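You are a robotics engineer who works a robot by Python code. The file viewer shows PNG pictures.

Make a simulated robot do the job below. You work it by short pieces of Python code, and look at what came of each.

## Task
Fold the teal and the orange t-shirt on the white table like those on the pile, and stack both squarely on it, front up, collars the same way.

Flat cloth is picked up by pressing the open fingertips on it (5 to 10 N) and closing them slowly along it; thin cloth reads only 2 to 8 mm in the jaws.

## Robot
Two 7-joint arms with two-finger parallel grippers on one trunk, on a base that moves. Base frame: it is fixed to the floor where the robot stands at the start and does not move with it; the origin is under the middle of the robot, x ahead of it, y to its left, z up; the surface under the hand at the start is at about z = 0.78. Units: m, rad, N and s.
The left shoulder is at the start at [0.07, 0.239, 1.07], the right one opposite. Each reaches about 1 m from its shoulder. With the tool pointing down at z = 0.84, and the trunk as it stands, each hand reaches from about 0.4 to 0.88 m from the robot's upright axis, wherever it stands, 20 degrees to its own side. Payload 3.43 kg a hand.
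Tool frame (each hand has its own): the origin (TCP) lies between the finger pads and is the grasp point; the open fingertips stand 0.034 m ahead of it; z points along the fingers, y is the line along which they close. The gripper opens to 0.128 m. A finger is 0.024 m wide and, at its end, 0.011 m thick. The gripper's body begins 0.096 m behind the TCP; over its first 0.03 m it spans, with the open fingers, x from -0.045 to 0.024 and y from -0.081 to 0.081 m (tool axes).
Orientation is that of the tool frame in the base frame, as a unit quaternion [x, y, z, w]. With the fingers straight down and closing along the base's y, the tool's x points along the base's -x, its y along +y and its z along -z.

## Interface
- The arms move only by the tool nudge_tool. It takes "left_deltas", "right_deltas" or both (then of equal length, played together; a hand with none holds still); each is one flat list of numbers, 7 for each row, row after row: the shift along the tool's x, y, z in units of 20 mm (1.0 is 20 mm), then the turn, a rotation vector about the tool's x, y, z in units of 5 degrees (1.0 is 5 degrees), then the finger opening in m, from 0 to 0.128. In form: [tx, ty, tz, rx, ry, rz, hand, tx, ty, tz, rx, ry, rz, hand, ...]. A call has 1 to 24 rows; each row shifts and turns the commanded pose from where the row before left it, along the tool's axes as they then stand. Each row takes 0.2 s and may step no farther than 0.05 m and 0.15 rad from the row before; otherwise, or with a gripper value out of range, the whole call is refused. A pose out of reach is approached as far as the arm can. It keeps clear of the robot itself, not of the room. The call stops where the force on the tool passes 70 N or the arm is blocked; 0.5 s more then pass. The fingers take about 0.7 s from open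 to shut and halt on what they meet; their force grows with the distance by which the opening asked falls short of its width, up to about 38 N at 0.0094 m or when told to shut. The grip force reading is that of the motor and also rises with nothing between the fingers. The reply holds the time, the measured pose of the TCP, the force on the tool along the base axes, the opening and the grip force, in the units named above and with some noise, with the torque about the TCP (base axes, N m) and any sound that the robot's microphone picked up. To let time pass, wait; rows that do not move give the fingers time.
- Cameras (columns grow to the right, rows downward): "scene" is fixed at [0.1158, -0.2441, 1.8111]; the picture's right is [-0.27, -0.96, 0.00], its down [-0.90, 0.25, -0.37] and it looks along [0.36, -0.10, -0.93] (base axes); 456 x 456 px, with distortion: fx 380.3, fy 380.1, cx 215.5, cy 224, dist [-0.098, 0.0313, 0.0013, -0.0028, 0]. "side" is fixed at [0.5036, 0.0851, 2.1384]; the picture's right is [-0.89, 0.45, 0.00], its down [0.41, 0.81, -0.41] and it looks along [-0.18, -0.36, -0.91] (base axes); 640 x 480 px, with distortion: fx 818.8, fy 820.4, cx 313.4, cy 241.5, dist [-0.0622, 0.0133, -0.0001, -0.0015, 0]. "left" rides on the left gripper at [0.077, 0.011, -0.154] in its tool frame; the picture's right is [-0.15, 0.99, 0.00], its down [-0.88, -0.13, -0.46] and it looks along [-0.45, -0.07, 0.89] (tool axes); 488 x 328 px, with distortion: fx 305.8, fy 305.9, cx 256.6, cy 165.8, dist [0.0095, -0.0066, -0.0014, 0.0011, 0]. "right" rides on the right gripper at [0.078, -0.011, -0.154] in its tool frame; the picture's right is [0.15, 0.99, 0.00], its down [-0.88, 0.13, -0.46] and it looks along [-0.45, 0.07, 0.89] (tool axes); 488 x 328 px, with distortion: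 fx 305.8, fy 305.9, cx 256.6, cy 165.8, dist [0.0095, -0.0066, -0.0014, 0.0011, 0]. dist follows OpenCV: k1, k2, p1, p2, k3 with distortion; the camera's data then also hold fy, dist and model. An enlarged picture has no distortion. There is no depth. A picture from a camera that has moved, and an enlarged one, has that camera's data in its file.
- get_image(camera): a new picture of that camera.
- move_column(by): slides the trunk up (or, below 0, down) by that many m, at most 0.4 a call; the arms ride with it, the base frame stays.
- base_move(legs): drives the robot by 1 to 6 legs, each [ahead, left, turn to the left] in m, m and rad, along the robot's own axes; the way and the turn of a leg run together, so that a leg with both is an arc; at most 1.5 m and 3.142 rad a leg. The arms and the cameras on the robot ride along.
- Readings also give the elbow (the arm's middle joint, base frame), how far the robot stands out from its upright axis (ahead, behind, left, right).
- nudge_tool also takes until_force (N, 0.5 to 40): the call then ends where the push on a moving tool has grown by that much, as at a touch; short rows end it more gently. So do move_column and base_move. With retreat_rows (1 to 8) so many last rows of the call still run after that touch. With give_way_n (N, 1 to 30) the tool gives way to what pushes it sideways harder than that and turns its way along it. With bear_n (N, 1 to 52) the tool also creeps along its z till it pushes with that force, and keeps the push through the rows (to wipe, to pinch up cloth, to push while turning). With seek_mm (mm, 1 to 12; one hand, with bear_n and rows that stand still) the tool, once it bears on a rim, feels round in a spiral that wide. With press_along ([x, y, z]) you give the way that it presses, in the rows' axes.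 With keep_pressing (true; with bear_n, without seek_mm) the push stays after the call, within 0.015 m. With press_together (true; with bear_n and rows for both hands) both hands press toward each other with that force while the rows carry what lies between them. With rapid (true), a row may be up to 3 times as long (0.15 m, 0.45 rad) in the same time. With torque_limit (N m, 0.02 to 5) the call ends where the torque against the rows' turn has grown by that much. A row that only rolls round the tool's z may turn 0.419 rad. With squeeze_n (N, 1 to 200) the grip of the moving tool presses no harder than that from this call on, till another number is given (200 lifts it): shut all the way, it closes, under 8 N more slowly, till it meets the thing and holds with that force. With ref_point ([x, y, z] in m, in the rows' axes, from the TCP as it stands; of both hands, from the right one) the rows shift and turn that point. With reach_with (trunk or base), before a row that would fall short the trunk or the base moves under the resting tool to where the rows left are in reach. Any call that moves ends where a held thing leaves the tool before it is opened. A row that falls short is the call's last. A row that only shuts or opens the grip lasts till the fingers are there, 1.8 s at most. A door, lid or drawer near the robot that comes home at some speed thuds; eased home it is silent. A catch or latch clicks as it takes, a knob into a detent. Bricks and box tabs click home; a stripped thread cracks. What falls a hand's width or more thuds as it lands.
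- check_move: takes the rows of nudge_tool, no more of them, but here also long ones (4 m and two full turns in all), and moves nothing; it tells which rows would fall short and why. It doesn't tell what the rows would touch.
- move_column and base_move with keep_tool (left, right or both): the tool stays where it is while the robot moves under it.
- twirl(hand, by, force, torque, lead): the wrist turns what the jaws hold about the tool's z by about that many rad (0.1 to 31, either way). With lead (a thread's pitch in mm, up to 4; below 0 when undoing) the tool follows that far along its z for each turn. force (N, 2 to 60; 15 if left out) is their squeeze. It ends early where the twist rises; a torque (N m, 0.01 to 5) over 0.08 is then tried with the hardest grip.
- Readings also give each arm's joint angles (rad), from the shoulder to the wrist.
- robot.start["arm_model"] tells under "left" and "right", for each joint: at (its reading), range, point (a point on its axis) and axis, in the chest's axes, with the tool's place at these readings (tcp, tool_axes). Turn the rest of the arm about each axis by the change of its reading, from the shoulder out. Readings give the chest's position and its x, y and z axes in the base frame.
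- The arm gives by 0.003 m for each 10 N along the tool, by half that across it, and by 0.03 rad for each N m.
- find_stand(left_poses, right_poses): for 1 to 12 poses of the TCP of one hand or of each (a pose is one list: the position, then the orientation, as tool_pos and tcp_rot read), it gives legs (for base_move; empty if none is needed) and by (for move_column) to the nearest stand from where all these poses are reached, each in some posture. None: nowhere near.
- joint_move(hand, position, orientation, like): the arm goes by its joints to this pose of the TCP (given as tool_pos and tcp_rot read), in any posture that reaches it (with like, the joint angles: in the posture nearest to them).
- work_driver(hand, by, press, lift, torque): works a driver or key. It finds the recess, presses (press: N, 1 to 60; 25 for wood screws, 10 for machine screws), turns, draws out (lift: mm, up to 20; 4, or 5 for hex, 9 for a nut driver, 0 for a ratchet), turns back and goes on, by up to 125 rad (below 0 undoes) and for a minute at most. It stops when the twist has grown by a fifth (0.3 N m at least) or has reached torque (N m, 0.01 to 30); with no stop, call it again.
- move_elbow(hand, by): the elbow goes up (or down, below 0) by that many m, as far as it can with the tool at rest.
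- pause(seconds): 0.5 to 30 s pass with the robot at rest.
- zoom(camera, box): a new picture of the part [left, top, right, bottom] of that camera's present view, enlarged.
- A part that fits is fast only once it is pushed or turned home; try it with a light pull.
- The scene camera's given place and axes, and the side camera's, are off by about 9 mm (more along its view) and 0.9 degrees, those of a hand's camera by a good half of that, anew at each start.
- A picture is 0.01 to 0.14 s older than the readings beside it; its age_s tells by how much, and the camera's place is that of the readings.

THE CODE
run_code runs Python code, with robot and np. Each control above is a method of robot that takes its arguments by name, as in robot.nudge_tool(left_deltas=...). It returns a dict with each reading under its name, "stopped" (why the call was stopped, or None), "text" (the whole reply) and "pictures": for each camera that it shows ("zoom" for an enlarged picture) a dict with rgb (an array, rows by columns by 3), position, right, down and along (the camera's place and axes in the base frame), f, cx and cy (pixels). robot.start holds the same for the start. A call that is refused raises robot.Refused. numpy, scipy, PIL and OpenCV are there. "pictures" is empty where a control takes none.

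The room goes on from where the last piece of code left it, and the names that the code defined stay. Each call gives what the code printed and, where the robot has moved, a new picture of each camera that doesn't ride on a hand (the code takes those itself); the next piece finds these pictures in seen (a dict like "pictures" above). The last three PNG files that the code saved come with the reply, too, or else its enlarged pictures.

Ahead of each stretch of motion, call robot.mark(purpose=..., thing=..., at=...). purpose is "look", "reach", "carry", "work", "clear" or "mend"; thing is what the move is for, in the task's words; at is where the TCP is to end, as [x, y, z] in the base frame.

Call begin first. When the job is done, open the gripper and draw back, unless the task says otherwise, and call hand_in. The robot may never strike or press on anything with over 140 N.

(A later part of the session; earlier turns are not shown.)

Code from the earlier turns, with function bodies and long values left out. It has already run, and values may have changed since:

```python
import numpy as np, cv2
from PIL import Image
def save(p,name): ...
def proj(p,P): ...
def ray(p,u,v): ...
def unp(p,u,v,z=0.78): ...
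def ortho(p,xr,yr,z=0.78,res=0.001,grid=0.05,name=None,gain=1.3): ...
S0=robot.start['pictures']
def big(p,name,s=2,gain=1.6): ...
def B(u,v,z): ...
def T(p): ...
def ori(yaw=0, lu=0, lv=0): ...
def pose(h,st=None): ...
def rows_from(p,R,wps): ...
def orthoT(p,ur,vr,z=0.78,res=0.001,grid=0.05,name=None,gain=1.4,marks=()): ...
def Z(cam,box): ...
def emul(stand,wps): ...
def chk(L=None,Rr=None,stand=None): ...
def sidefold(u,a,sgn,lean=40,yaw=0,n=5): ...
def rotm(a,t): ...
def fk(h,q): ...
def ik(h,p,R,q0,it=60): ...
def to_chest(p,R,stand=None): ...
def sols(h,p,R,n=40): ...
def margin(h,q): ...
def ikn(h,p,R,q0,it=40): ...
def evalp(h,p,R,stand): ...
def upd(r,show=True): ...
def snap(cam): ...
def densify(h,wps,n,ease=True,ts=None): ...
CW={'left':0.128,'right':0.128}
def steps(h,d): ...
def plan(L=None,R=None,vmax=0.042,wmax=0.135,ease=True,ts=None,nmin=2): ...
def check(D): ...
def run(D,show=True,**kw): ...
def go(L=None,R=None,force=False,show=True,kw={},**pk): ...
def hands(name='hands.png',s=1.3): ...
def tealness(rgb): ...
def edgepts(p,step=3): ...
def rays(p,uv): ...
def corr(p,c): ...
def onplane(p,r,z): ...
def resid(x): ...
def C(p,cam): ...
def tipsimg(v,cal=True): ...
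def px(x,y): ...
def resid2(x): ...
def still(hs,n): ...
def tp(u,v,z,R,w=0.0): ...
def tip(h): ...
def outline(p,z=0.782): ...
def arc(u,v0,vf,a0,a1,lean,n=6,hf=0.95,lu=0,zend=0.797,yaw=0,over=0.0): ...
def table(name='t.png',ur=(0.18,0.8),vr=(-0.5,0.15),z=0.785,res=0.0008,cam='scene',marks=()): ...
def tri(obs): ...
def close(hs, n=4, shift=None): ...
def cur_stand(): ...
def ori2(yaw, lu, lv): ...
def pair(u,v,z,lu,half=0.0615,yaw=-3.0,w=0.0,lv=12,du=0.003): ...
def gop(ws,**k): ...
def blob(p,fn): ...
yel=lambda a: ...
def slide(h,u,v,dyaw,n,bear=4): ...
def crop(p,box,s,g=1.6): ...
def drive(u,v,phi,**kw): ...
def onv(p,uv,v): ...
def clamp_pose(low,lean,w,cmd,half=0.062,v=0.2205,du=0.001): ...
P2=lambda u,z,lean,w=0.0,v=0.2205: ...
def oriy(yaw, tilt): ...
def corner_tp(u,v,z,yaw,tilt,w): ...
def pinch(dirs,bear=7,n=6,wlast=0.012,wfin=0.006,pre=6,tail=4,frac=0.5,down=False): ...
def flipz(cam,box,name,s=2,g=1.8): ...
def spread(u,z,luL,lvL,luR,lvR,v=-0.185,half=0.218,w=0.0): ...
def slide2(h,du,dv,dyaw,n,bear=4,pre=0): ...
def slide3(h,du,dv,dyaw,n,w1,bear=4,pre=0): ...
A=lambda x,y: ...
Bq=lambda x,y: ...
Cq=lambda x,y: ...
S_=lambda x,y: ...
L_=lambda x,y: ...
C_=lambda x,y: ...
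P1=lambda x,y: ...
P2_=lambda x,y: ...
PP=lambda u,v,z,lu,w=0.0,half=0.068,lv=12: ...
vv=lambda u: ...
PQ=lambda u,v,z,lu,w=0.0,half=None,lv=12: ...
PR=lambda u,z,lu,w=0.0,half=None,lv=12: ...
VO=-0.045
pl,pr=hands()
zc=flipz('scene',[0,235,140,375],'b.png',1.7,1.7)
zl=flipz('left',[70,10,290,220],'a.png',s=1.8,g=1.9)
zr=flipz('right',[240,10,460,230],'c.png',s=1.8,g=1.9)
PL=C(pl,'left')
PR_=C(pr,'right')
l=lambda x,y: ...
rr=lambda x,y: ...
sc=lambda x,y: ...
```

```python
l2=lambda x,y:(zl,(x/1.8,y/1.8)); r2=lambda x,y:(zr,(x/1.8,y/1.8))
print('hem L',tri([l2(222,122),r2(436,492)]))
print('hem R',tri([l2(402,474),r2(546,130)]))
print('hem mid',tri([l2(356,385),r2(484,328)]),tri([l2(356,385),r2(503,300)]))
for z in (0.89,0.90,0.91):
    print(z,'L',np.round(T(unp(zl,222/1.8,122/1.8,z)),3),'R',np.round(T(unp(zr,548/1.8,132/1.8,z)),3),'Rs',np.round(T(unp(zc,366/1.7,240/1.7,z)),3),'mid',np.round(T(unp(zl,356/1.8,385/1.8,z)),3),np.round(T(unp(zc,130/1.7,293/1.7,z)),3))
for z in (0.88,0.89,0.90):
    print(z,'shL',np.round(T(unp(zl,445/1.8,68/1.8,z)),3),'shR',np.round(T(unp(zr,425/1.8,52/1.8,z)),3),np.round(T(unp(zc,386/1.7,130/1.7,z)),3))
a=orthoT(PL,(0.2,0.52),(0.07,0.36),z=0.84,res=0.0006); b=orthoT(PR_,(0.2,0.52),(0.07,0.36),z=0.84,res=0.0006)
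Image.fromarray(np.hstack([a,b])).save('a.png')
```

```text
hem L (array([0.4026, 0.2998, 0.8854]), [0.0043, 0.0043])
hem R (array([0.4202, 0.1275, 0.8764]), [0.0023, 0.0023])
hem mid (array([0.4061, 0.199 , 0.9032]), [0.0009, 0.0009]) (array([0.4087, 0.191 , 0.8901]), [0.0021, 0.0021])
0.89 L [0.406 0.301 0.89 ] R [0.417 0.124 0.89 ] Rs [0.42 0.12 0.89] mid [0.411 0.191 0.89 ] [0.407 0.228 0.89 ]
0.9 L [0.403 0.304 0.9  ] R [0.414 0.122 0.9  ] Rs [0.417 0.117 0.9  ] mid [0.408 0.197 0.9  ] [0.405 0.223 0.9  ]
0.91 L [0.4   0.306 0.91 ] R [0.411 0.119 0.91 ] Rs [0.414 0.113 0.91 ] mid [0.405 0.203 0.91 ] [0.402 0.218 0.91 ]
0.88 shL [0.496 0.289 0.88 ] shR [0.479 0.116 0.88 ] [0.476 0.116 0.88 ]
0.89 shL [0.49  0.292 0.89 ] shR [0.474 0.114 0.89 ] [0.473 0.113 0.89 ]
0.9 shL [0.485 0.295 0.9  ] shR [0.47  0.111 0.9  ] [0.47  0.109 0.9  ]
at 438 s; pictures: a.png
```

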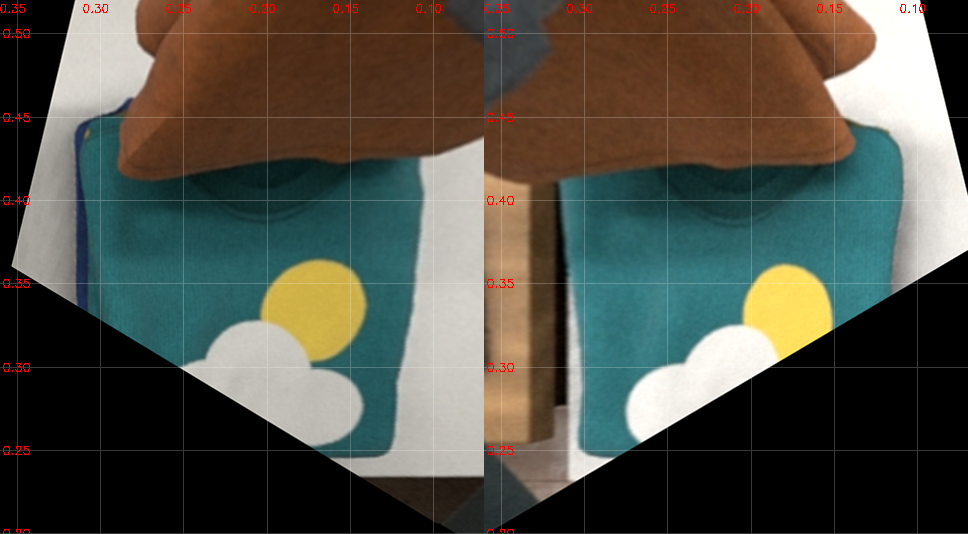

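```python
V=0.2135
path=[(0.448,1.055,-44),(0.457,1.032,-46),(0.450,1.017,-47),(0.43,1.004,-49),(0.395,0.985,-52),(0.352,0.955,-56),(0.312,0.914,-60),(0.288,0.884,-62)]
gop([P2(u,z,l_,v=V) for u,z,l_ in path],vmax=0.016)
pl,pr=hands(); zc=flipz('scene',[0,255,115,370],'b.png',1.7,1.7)
orthoT(zc,(0.2,0.52),(0.08,0.34),z=0.865,res=0.0005,name='a.png'); print(tip('left'),tip('right'))
```

```text
t 443.6 stop=None
 l uvz [0.2601 0.2831 0.9   ] w 0.0072 grip 29.1 F [-0.1 -0.8  2.2] q [ 1.32  0.9  -1.39  2.02  0.47 -0.99 -0.32]
 r uvz [0.2573 0.1454 0.8985] w 0.0068 grip 29.2 F [-1.1 -4.2 -0.5] q [ 1.54  0.22 -1.69  1.76  0.4  -1.29  0.1 ]
[0.28950244 0.27610545 0.88442687] [0.2867433  0.15237039 0.88290641]
at 444 s; pictures: scene, side, hands.png, b.png, a.png
```

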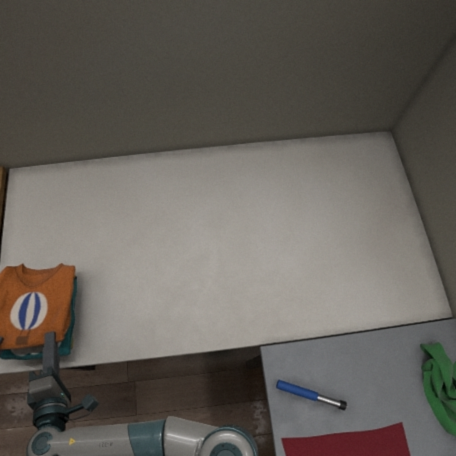

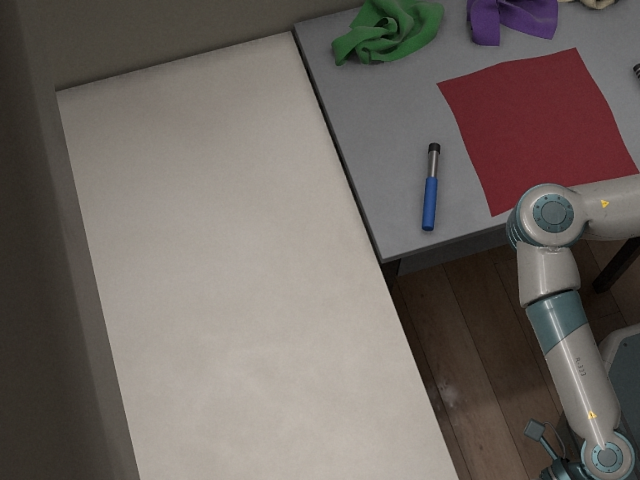

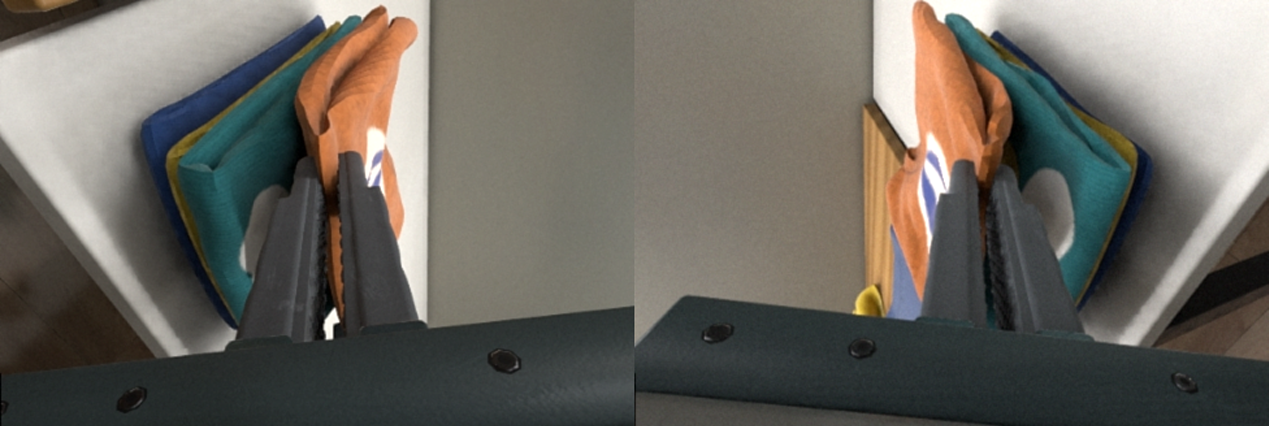

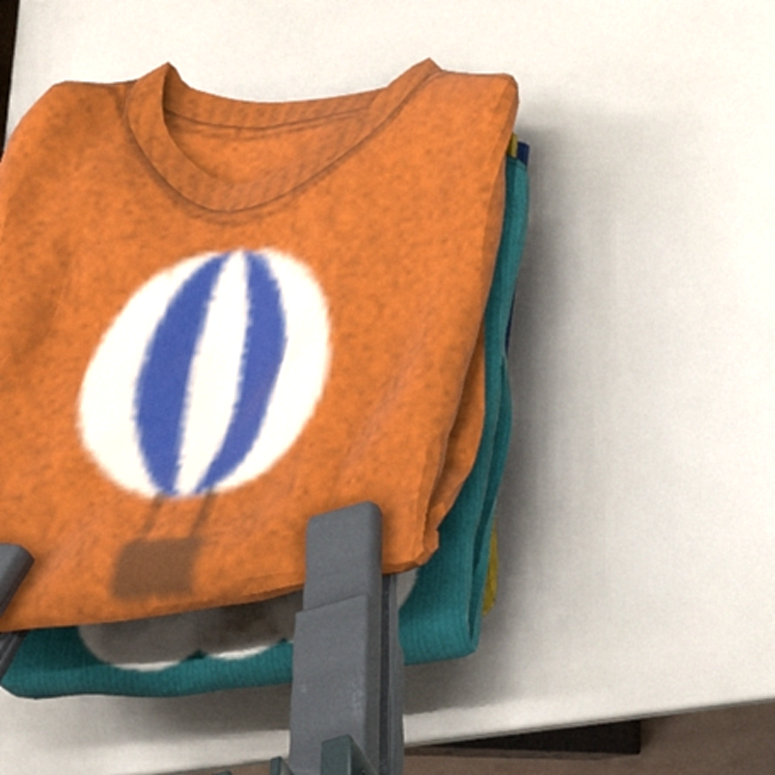

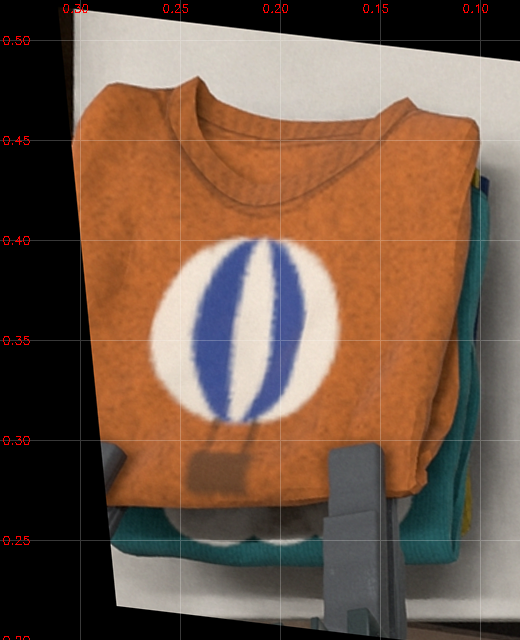

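```python
zl=flipz('left',[200,0,340,200],'a.png',s=2.2,g=1.8); zr=flipz('right',[170,0,310,230],'c.png',s=2.2,g=1.8)
```

```text
at 444 s; pictures: a.png, c.png
```

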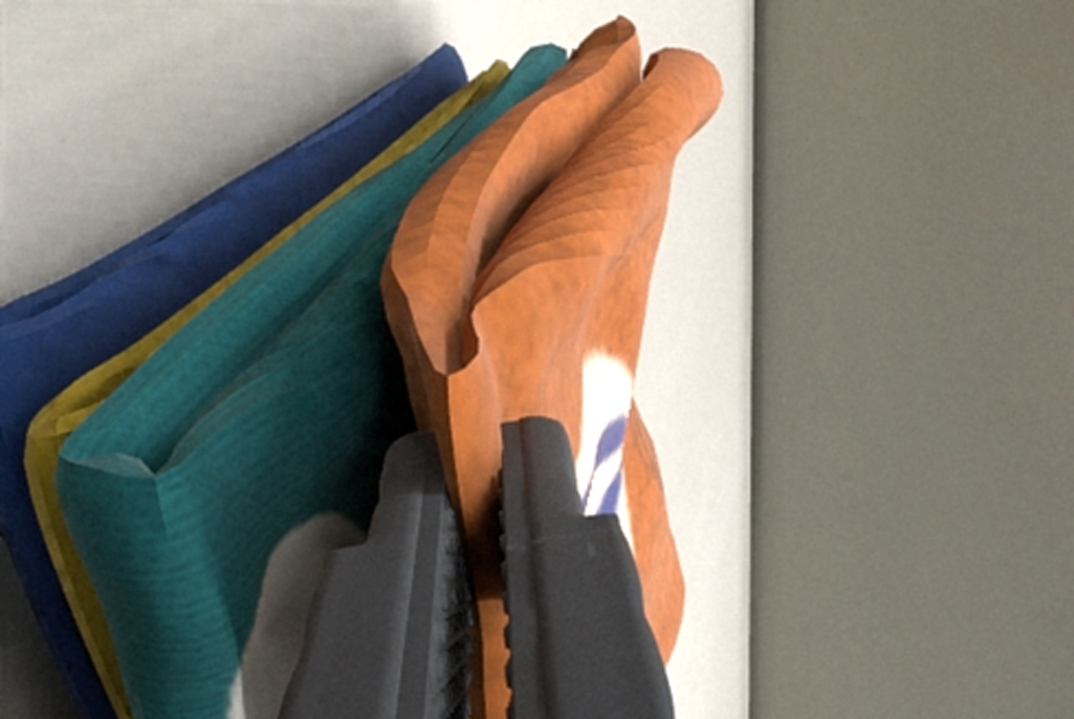

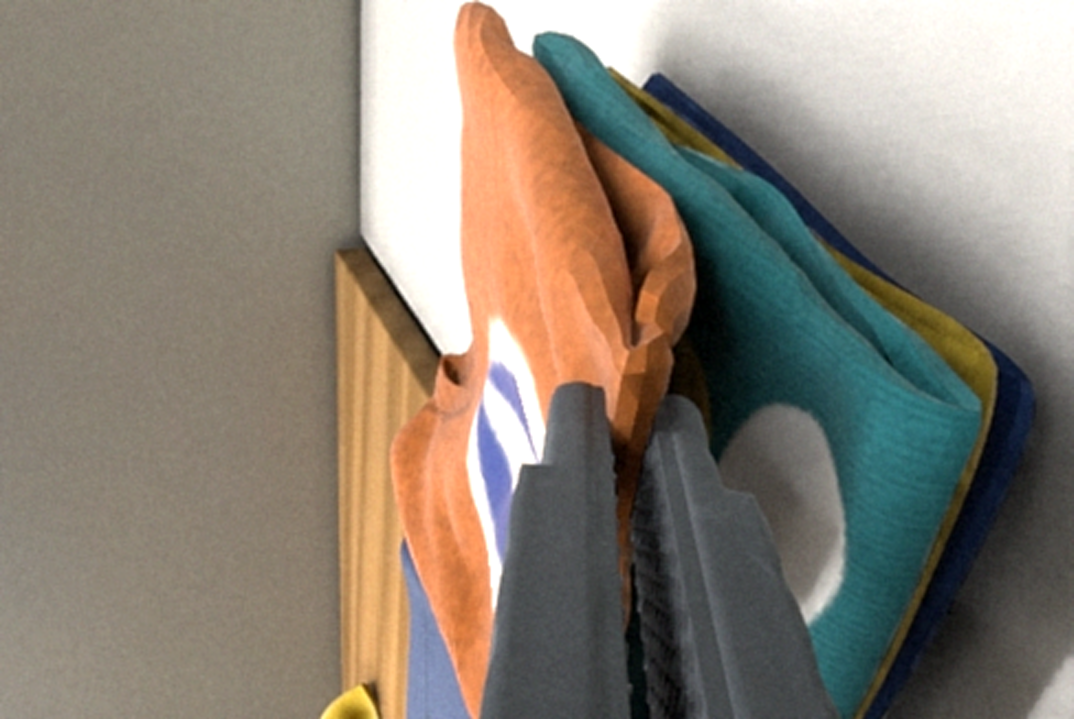

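```python
l3=lambda x,y:(zl,(x/2.2,y/2.2)); r3=lambda x,y:(zr,(x/2.2,y/2.2)); s3=lambda x,y:(zc,(x/1.7,y/1.7))
print('shoulder L',tri([l3(715,62),r3(395,440),s3(58,84)]))
print('shoulder R',tri([l3(682,610),r3(470,6),s3(512,78)]))
print('collar tip L',tri([r3(445,357),s3(168,63)]))
print('teal near R',tri([r3(980,407),s3(474,652)]))
print('teal near L',tri([l3(60,458),s3(5,688)]))
print('teal far R',tri([r3(537,36),s3(525,168)]))
print('blue far R',tri([r3(657,73),s3(529,146)]))
for nm,uv in[('hem L',(622,18)),('teal far L',(548,45)),('yellow far L',(500,62)),('blue far L',(447,45))]:
    print(nm,[onv(zl,np.array(uv)/2.2,v) for v in (0.295,0.305,0.315)])
```

```text
shoulder L (array([0.48  , 0.2891, 0.8647]), [0.004, 0.0005, 0.0044])
shoulder R (array([0.4577, 0.1063, 0.856 ]), [0.0039, 0.0052, 0.0038])
collar tip L (array([0.4894, 0.2546, 0.8402]), [0.0014, 0.0014])
teal near R (array([0.2421, 0.1237, 0.8335]), [0.0004, 0.0004])
teal near L (array([0.2505, 0.3011, 0.8313]), [0.0002, 0.0002])
teal far R (array([0.4274, 0.1077, 0.8416]), [0.0027, 0.0027])
blue far R (array([0.4542, 0.1259, 0.7808]), [0.0018, 0.0018])
hem L [array([0.5217, 0.295 , 0.8235]), array([0.4807, 0.305 , 0.8396]), array([0.4398, 0.315 , 0.8557])]
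teal far L [array([0.4938, 0.295 , 0.8093]), array([0.456, 0.305, 0.827]), array([0.4182, 0.315 , 0.8447])]
yellow far L [array([0.4773, 0.295 , 0.8004]), array([0.4413, 0.305 , 0.8191]), array([0.4053, 0.315 , 0.8377])]
blue far L [array([0.4977, 0.295 , 0.7711]), array([0.4594, 0.305 , 0.793 ]), array([0.4212, 0.315 , 0.8149])]
at 444 s; pictures: none, as the robot has not moved
```

```python
gop([P2(0.282,0.896,-62,v=0.2135),P2(0.276,0.893,-63,v=0.213),P2(0.273,0.868,-65,v=0.2125)],vmax=0.008)
pl,pr=hands(); zc=flipz('scene',[0,255,115,370],'b.png',1.7,1.7)
orthoT(zc,(0.2,0.52),(0.08,0.34),z=0.858,res=0.0005,name='a.png'); print(tip('left'),tip('right'))
```

```text
t 445.6 stop=None
 l uvz [0.2437 0.2822 0.882 ] w 0.0072 grip 28.6 F [-0.5 -1.   2.4] q [ 1.23  0.92 -1.37  2.07  0.33 -0.99 -0.25]
 r uvz [0.2421 0.1439 0.882 ] w 0.0068 grip 29.4 F [-0.9 -3.6 -0.7] q [ 1.5   0.22 -1.72  1.82  0.29 -1.34  0.15]
[0.27380235 0.2750562  0.86782477] [0.27232729 0.15094696 0.86814634]
at 446 s; pictures: scene, side, hands.png, b.png, a.png
```

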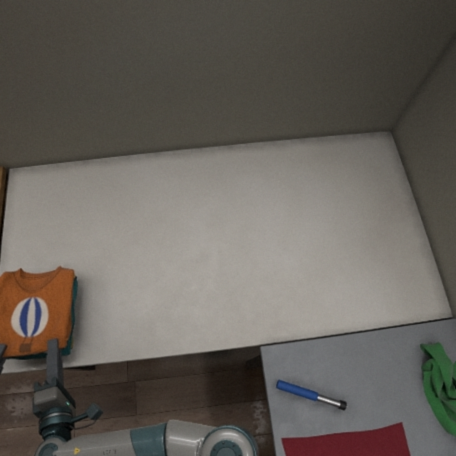

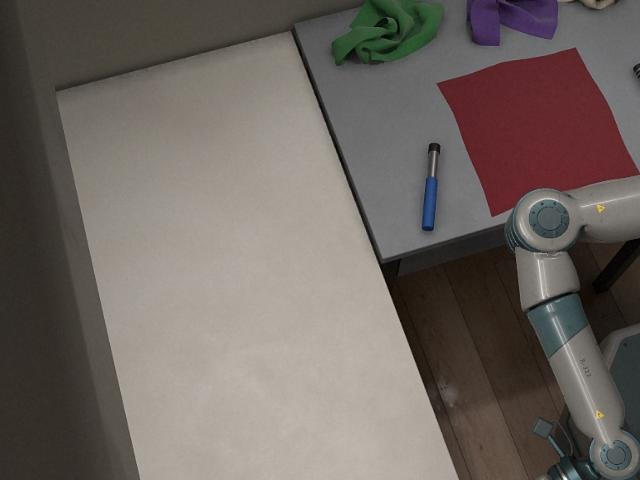

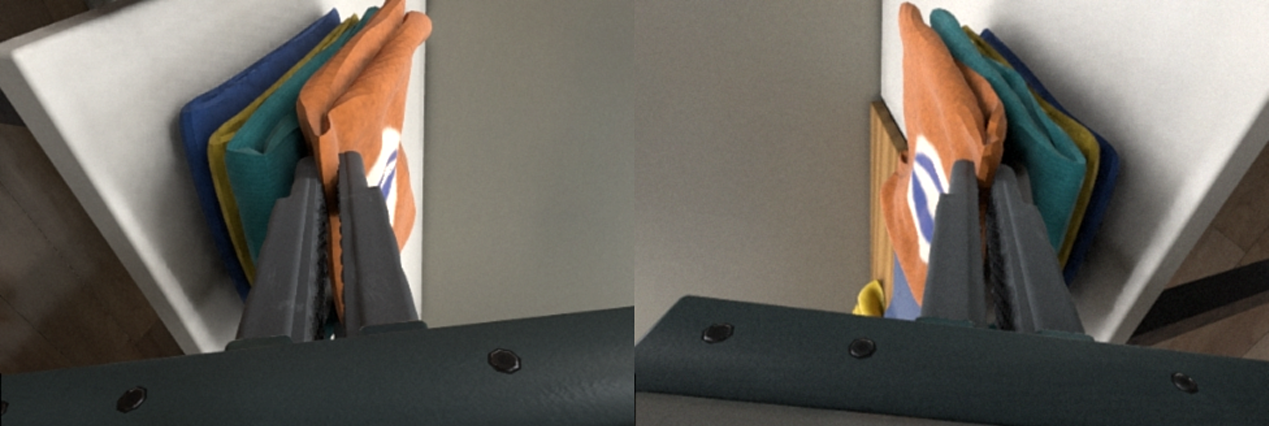

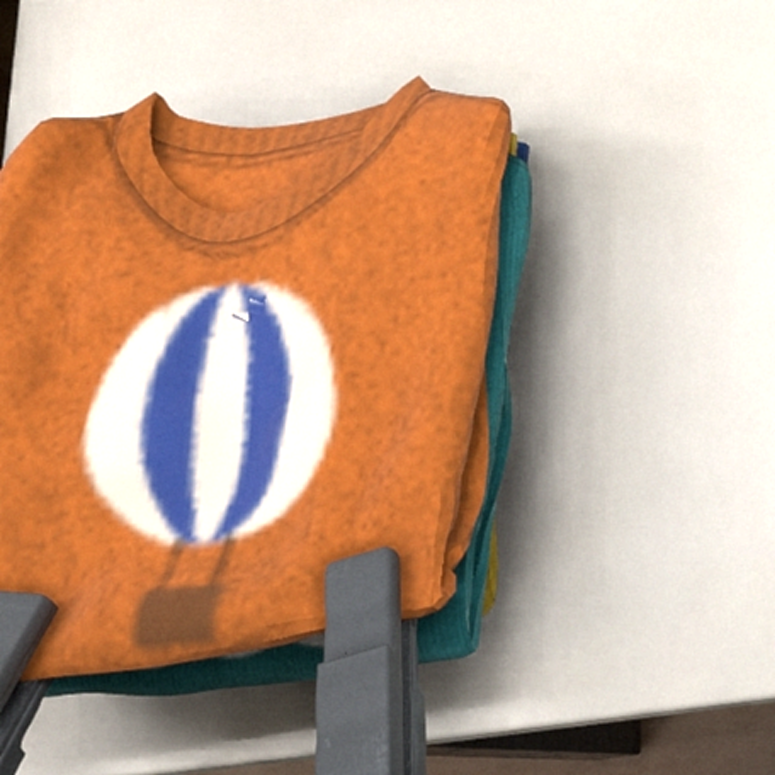

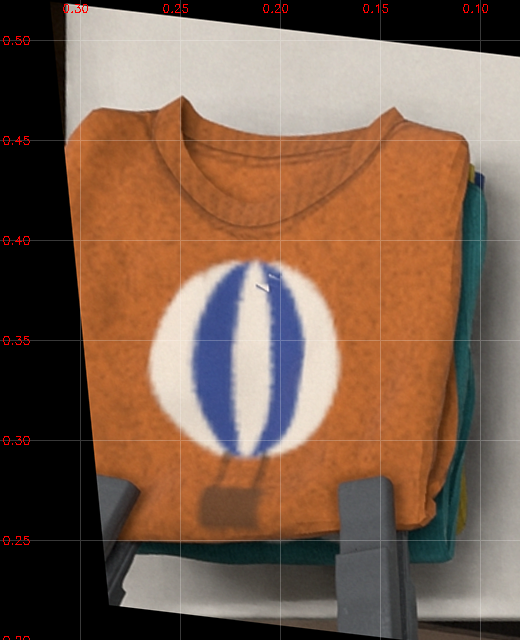

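```python
V=0.2125
robot.mark(purpose='clear',thing='folded orange t-shirt',at=list(map(float,B(0.15,0.213,0.95))))
CW['left']=CW['right']=0.008
gop([P2(0.2765,0.876,-65,0.034,v=V),P2(0.243,0.880,-65,0.04,v=V),pair(0.205,V,0.905,-60,half=0.068,yaw=0,du=0,w=0.045),pair(0.18,V,0.95,-50,half=0.09,yaw=0,du=0,w=0.05)],ts=[0.3,0.58,0.8,1],nmin=13)
pl,pr=hands(); zc=flipz('scene',[0,255,115,370],'b.png',1.7,1.7)
orthoT(zc,(0.2,0.52),(0.08,0.34),z=0.86,res=0.0005,name='a.png'); print(tip('left'),tip('right'))
```

```text
t 449.6 stop=None
 l uvz [0.1546 0.3093 0.9712] w 0.0500 grip 0.1 F [-0.9 -1.2  1.3] q [ 1.52  1.05 -1.33  2.26  0.93 -1.22 -0.38]
 r uvz [0.1554 0.1151 0.9717] w 0.0504 grip 0.2 F [-0.6 -3.2 -0.8] q [ 1.66  0.3  -1.52  2.04  0.8  -1.51  0.09]
[0.18020167 0.30237098 0.9499183 ] [0.18086477 0.1223303  0.95029537]
at 450 s; pictures: scene, side, hands.png, b.png, a.png
```

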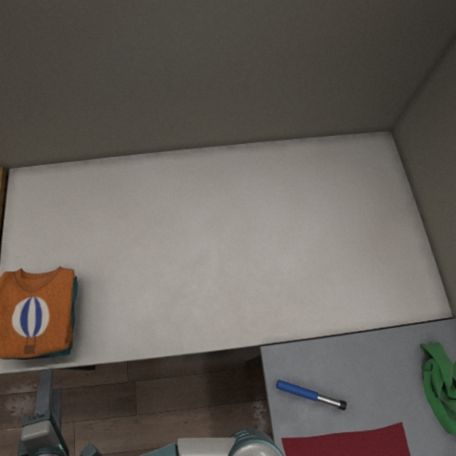

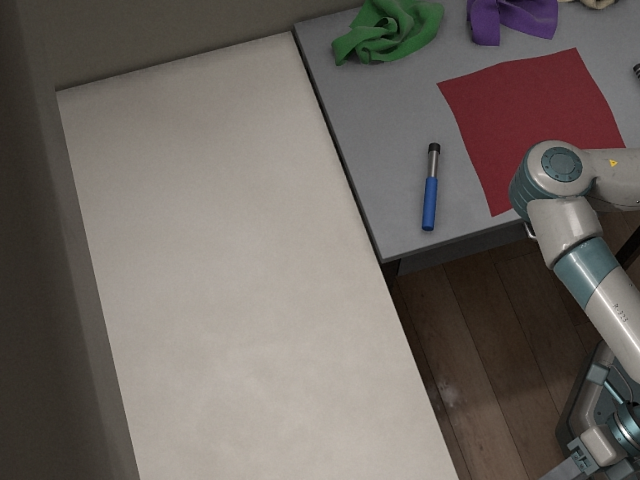

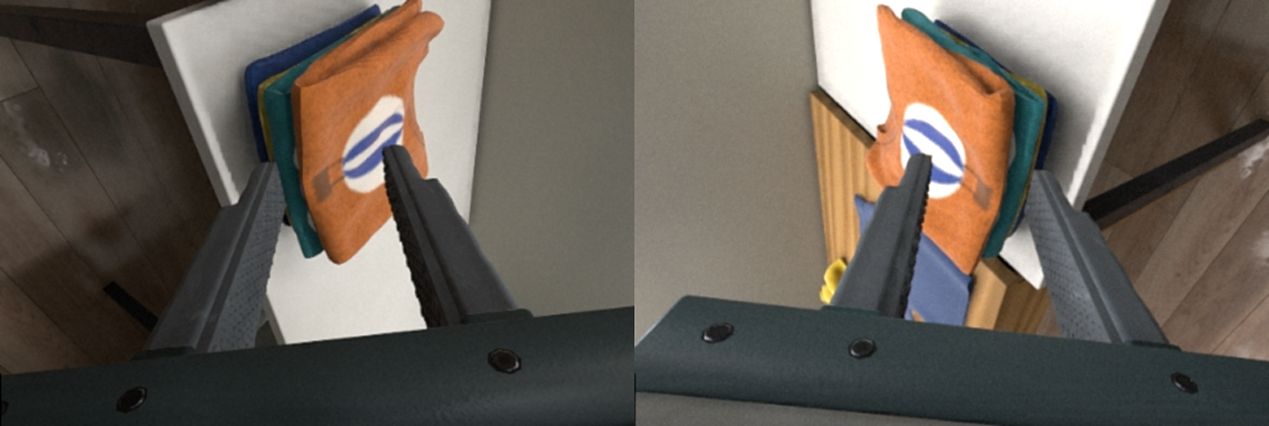

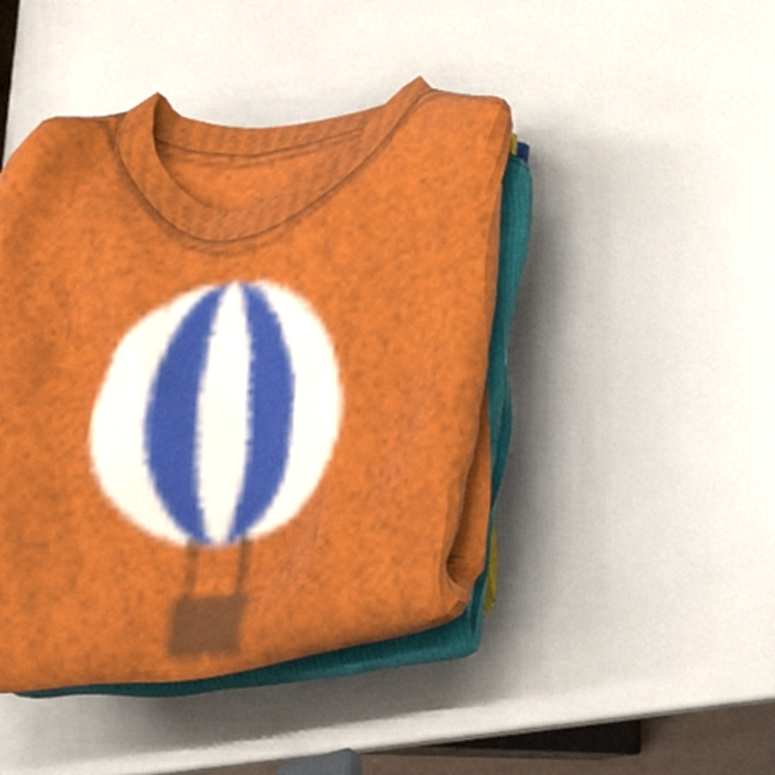

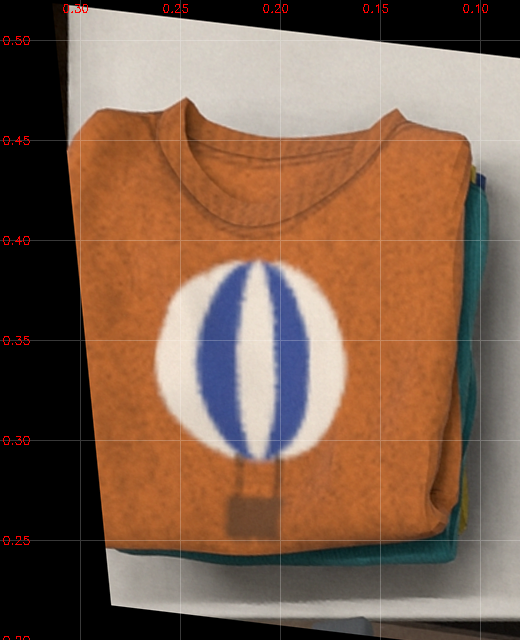

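```python
zl=flipz('left',[180,0,350,215],'a.png',s=2.3,g=1.7); zr=flipz('right',[165,0,335,225],'c.png',s=2.3,g=1.7)
```

```text
at 450 s; pictures: a.png, c.png
```

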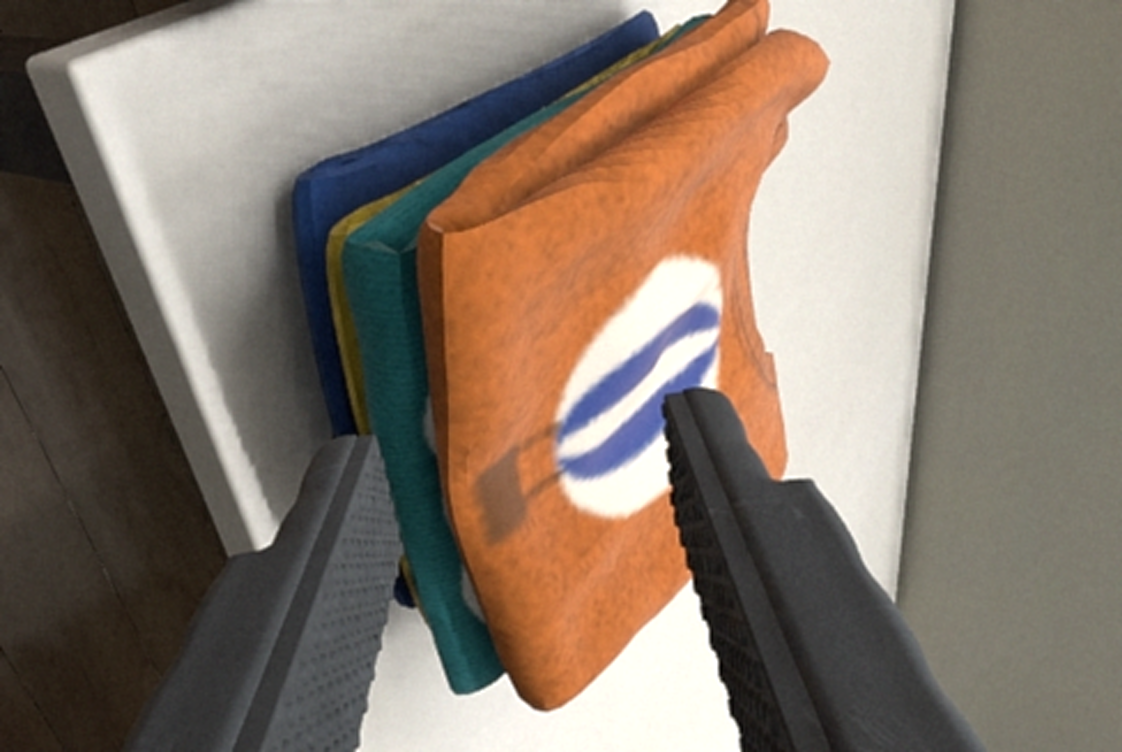

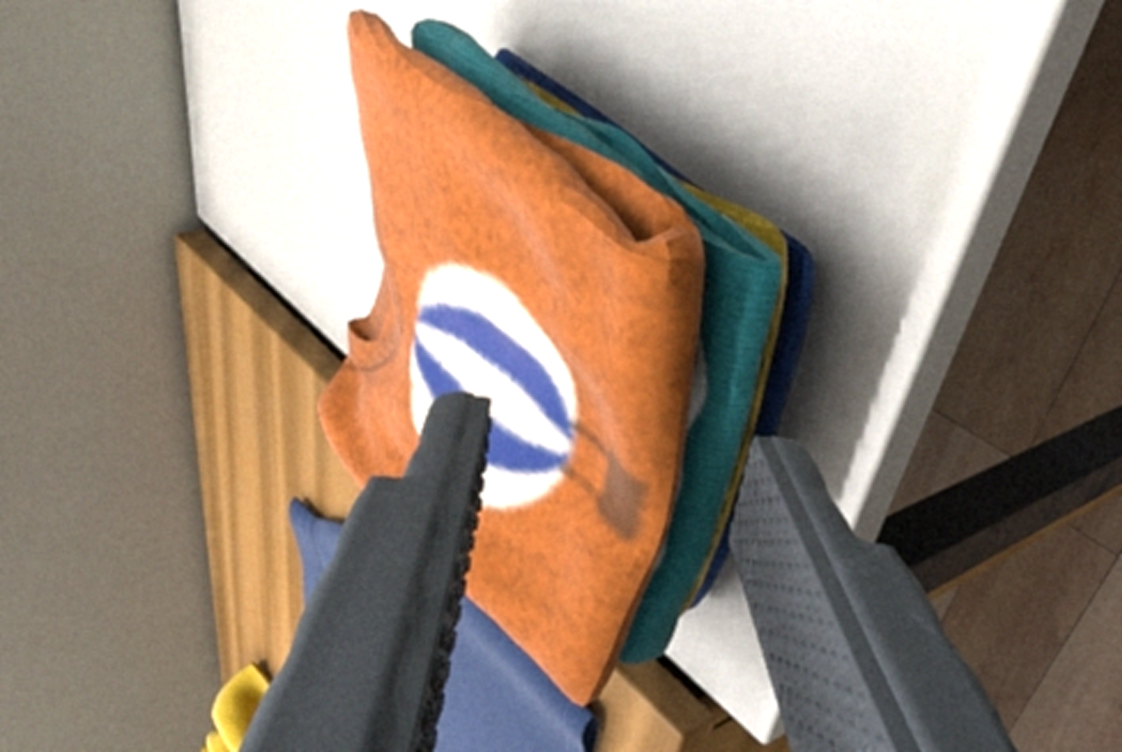

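```python
l3=lambda x,y:(zl,(x/2.3,y/2.3)); r3=lambda x,y:(zr,(x/2.3,y/2.3)); s3=lambda x,y:(zc,(x/1.7,y/1.7))
print('orange near L',tri([l3(440,228),r3(588,703)]))
print('orange near R',tri([l3(545,706),r3(690,228),s3(465,605)]))
print('orange shoulder L',tri([l3(826,60),r3(320,405),s3(48,119)]))
print('orange shoulder R',tri([r3(355,14),s3(506,100)]))
print('orange collar tips',tri([r3(350,321),s3(158,93)]),tri([l3(772,352),s3(420,77)]))
print('balloon top',tri([l3(719,328),r3(415,322),s3(235,282)]),'bottom',tri([l3(558,456),r3(572,448),s3(215,545)]))
print('teal near L',tri([l3(350,245),r3(632,660)]),'R',tri([l3(462,692),r3(778,262),s3(476,650)]))
print('blue near L',tri([l3(298,180),r3(697,604)]),'R',tri([l3(405,605),r3(808,250)]))
print('blue far R',tri([r3(503,49),s3(529,146)]))
print('hem L',[onv(zl,np.array((762,0))/2.3,v) for v in (0.305,0.315,0.32)])
s_now=C(robot.get_image(camera='scene')['pictures']['scene'],'scene')
Image.fromarray(cv2.resize(np.clip(np.hstack([S0['scene']['rgb'],s_now['rgb']])*1.5,0,255).astype(np.uint8),None,fx=1.4,fy=1.4,interpolation=cv2.INTER_CUBIC)).save('a.png')
sd=robot.get_image(camera='side')['pictures']['side']
Image.fromarray(np.clip(np.hstack([S0['side']['rgb'],sd['rgb']])*1.4,0,255).astype(np.uint8)).save('b.png')
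```

```text
orange near L (array([0.2507, 0.3085, 0.8646]), [0.0019, 0.0019])
orange near R (array([0.2586, 0.1183, 0.8585]), [0.004, 0.0029, 0.0014])
orange shoulder L (array([0.4621, 0.2884, 0.8678]), [0.0014, 0.0024, 0.0027])
orange shoulder R (array([0.4536, 0.1109, 0.8531]), [0.0017, 0.0017])
orange collar tips (array([0.4764, 0.2563, 0.8425]), [0.001, 0.001]) (array([0.4744, 0.1522, 0.8384]), [0.0028, 0.0028])
balloon top (array([0.3902, 0.2114, 0.8614]), [0.0018, 0.0007, 0.0014]) bottom (array([0.2901, 0.213 , 0.8583]), [0.0017, 0.0016, 0.0003])
teal near L (array([0.2507, 0.301 , 0.8361]), [0.0034, 0.0034]) R (array([0.2442, 0.125 , 0.8318]), [0.0034, 0.0022, 0.002])
blue near L (array([0.2694, 0.3055, 0.7875]), [0.0024, 0.0024]) R (array([0.2637, 0.1373, 0.7898]), [0.0012, 0.0012])
blue far R (array([0.4544, 0.1262, 0.7802]), [0.0018, 0.0018])
hem L [array([0.4776, 0.305 , 0.8343]), array([0.4385, 0.315 , 0.8557]), array([0.4189, 0.32  , 0.8664])]
at 450 s; pictures: a.png, b.png
```

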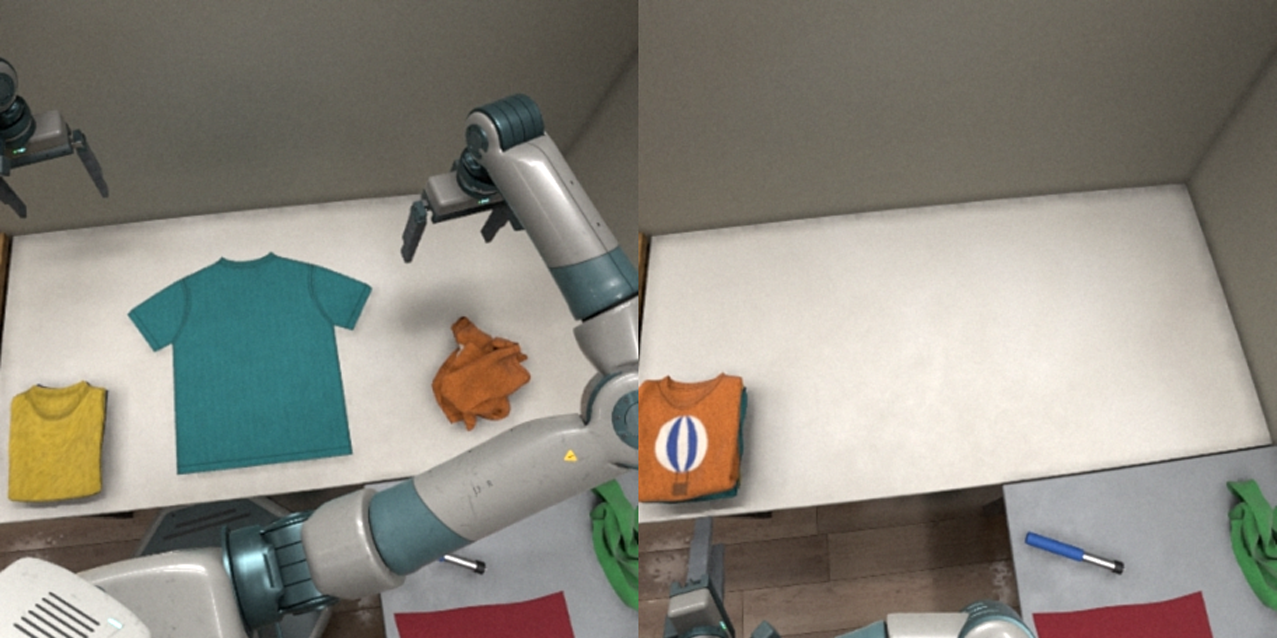

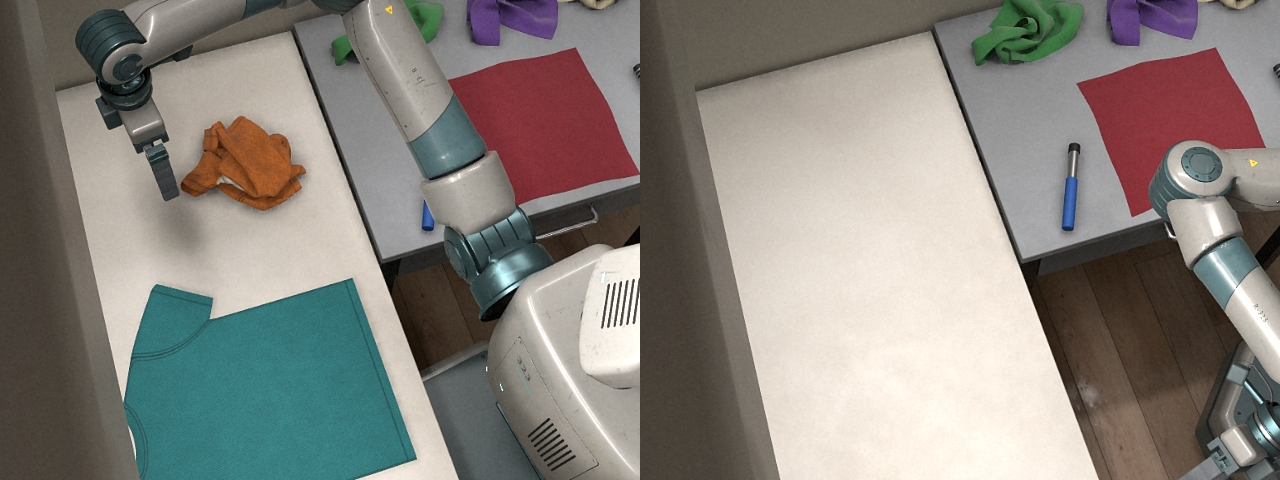

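```python
z0=Z('scene',[0,255,115,370])
robot.pause(seconds=3)
z1=Z('scene',[0,255,115,370])
org=lambda a:(a[...,0]>1.6*a[...,1])&(a[...,0]>70)
print(blob(z0,org),blob(z1,org))
big(z1,'a.png',1.6,1.7)
```

```text
(np.float64(145.018442824435), np.float64(219.30393437557063)) (np.float64(144.97606203641269), np.float64(219.31134805574285))
at 453 s; pictures: scene, side, a.png
```

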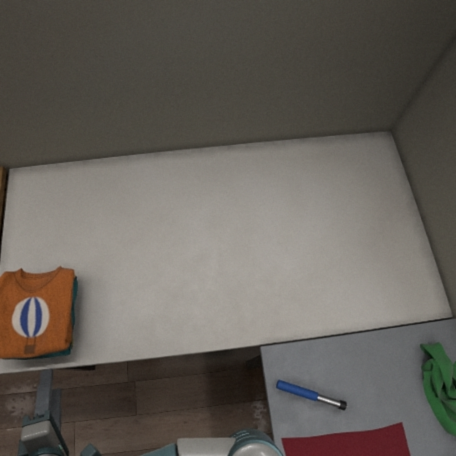

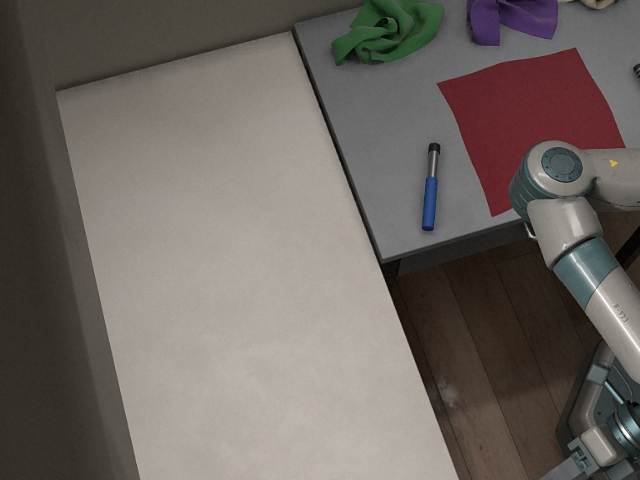

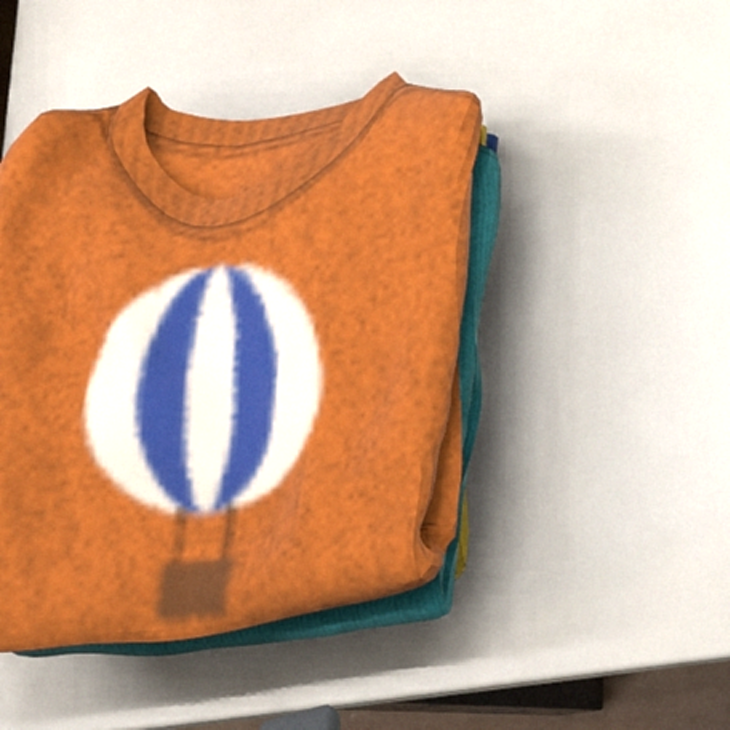

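Request:
hand_in()

```text
Handed in.
```

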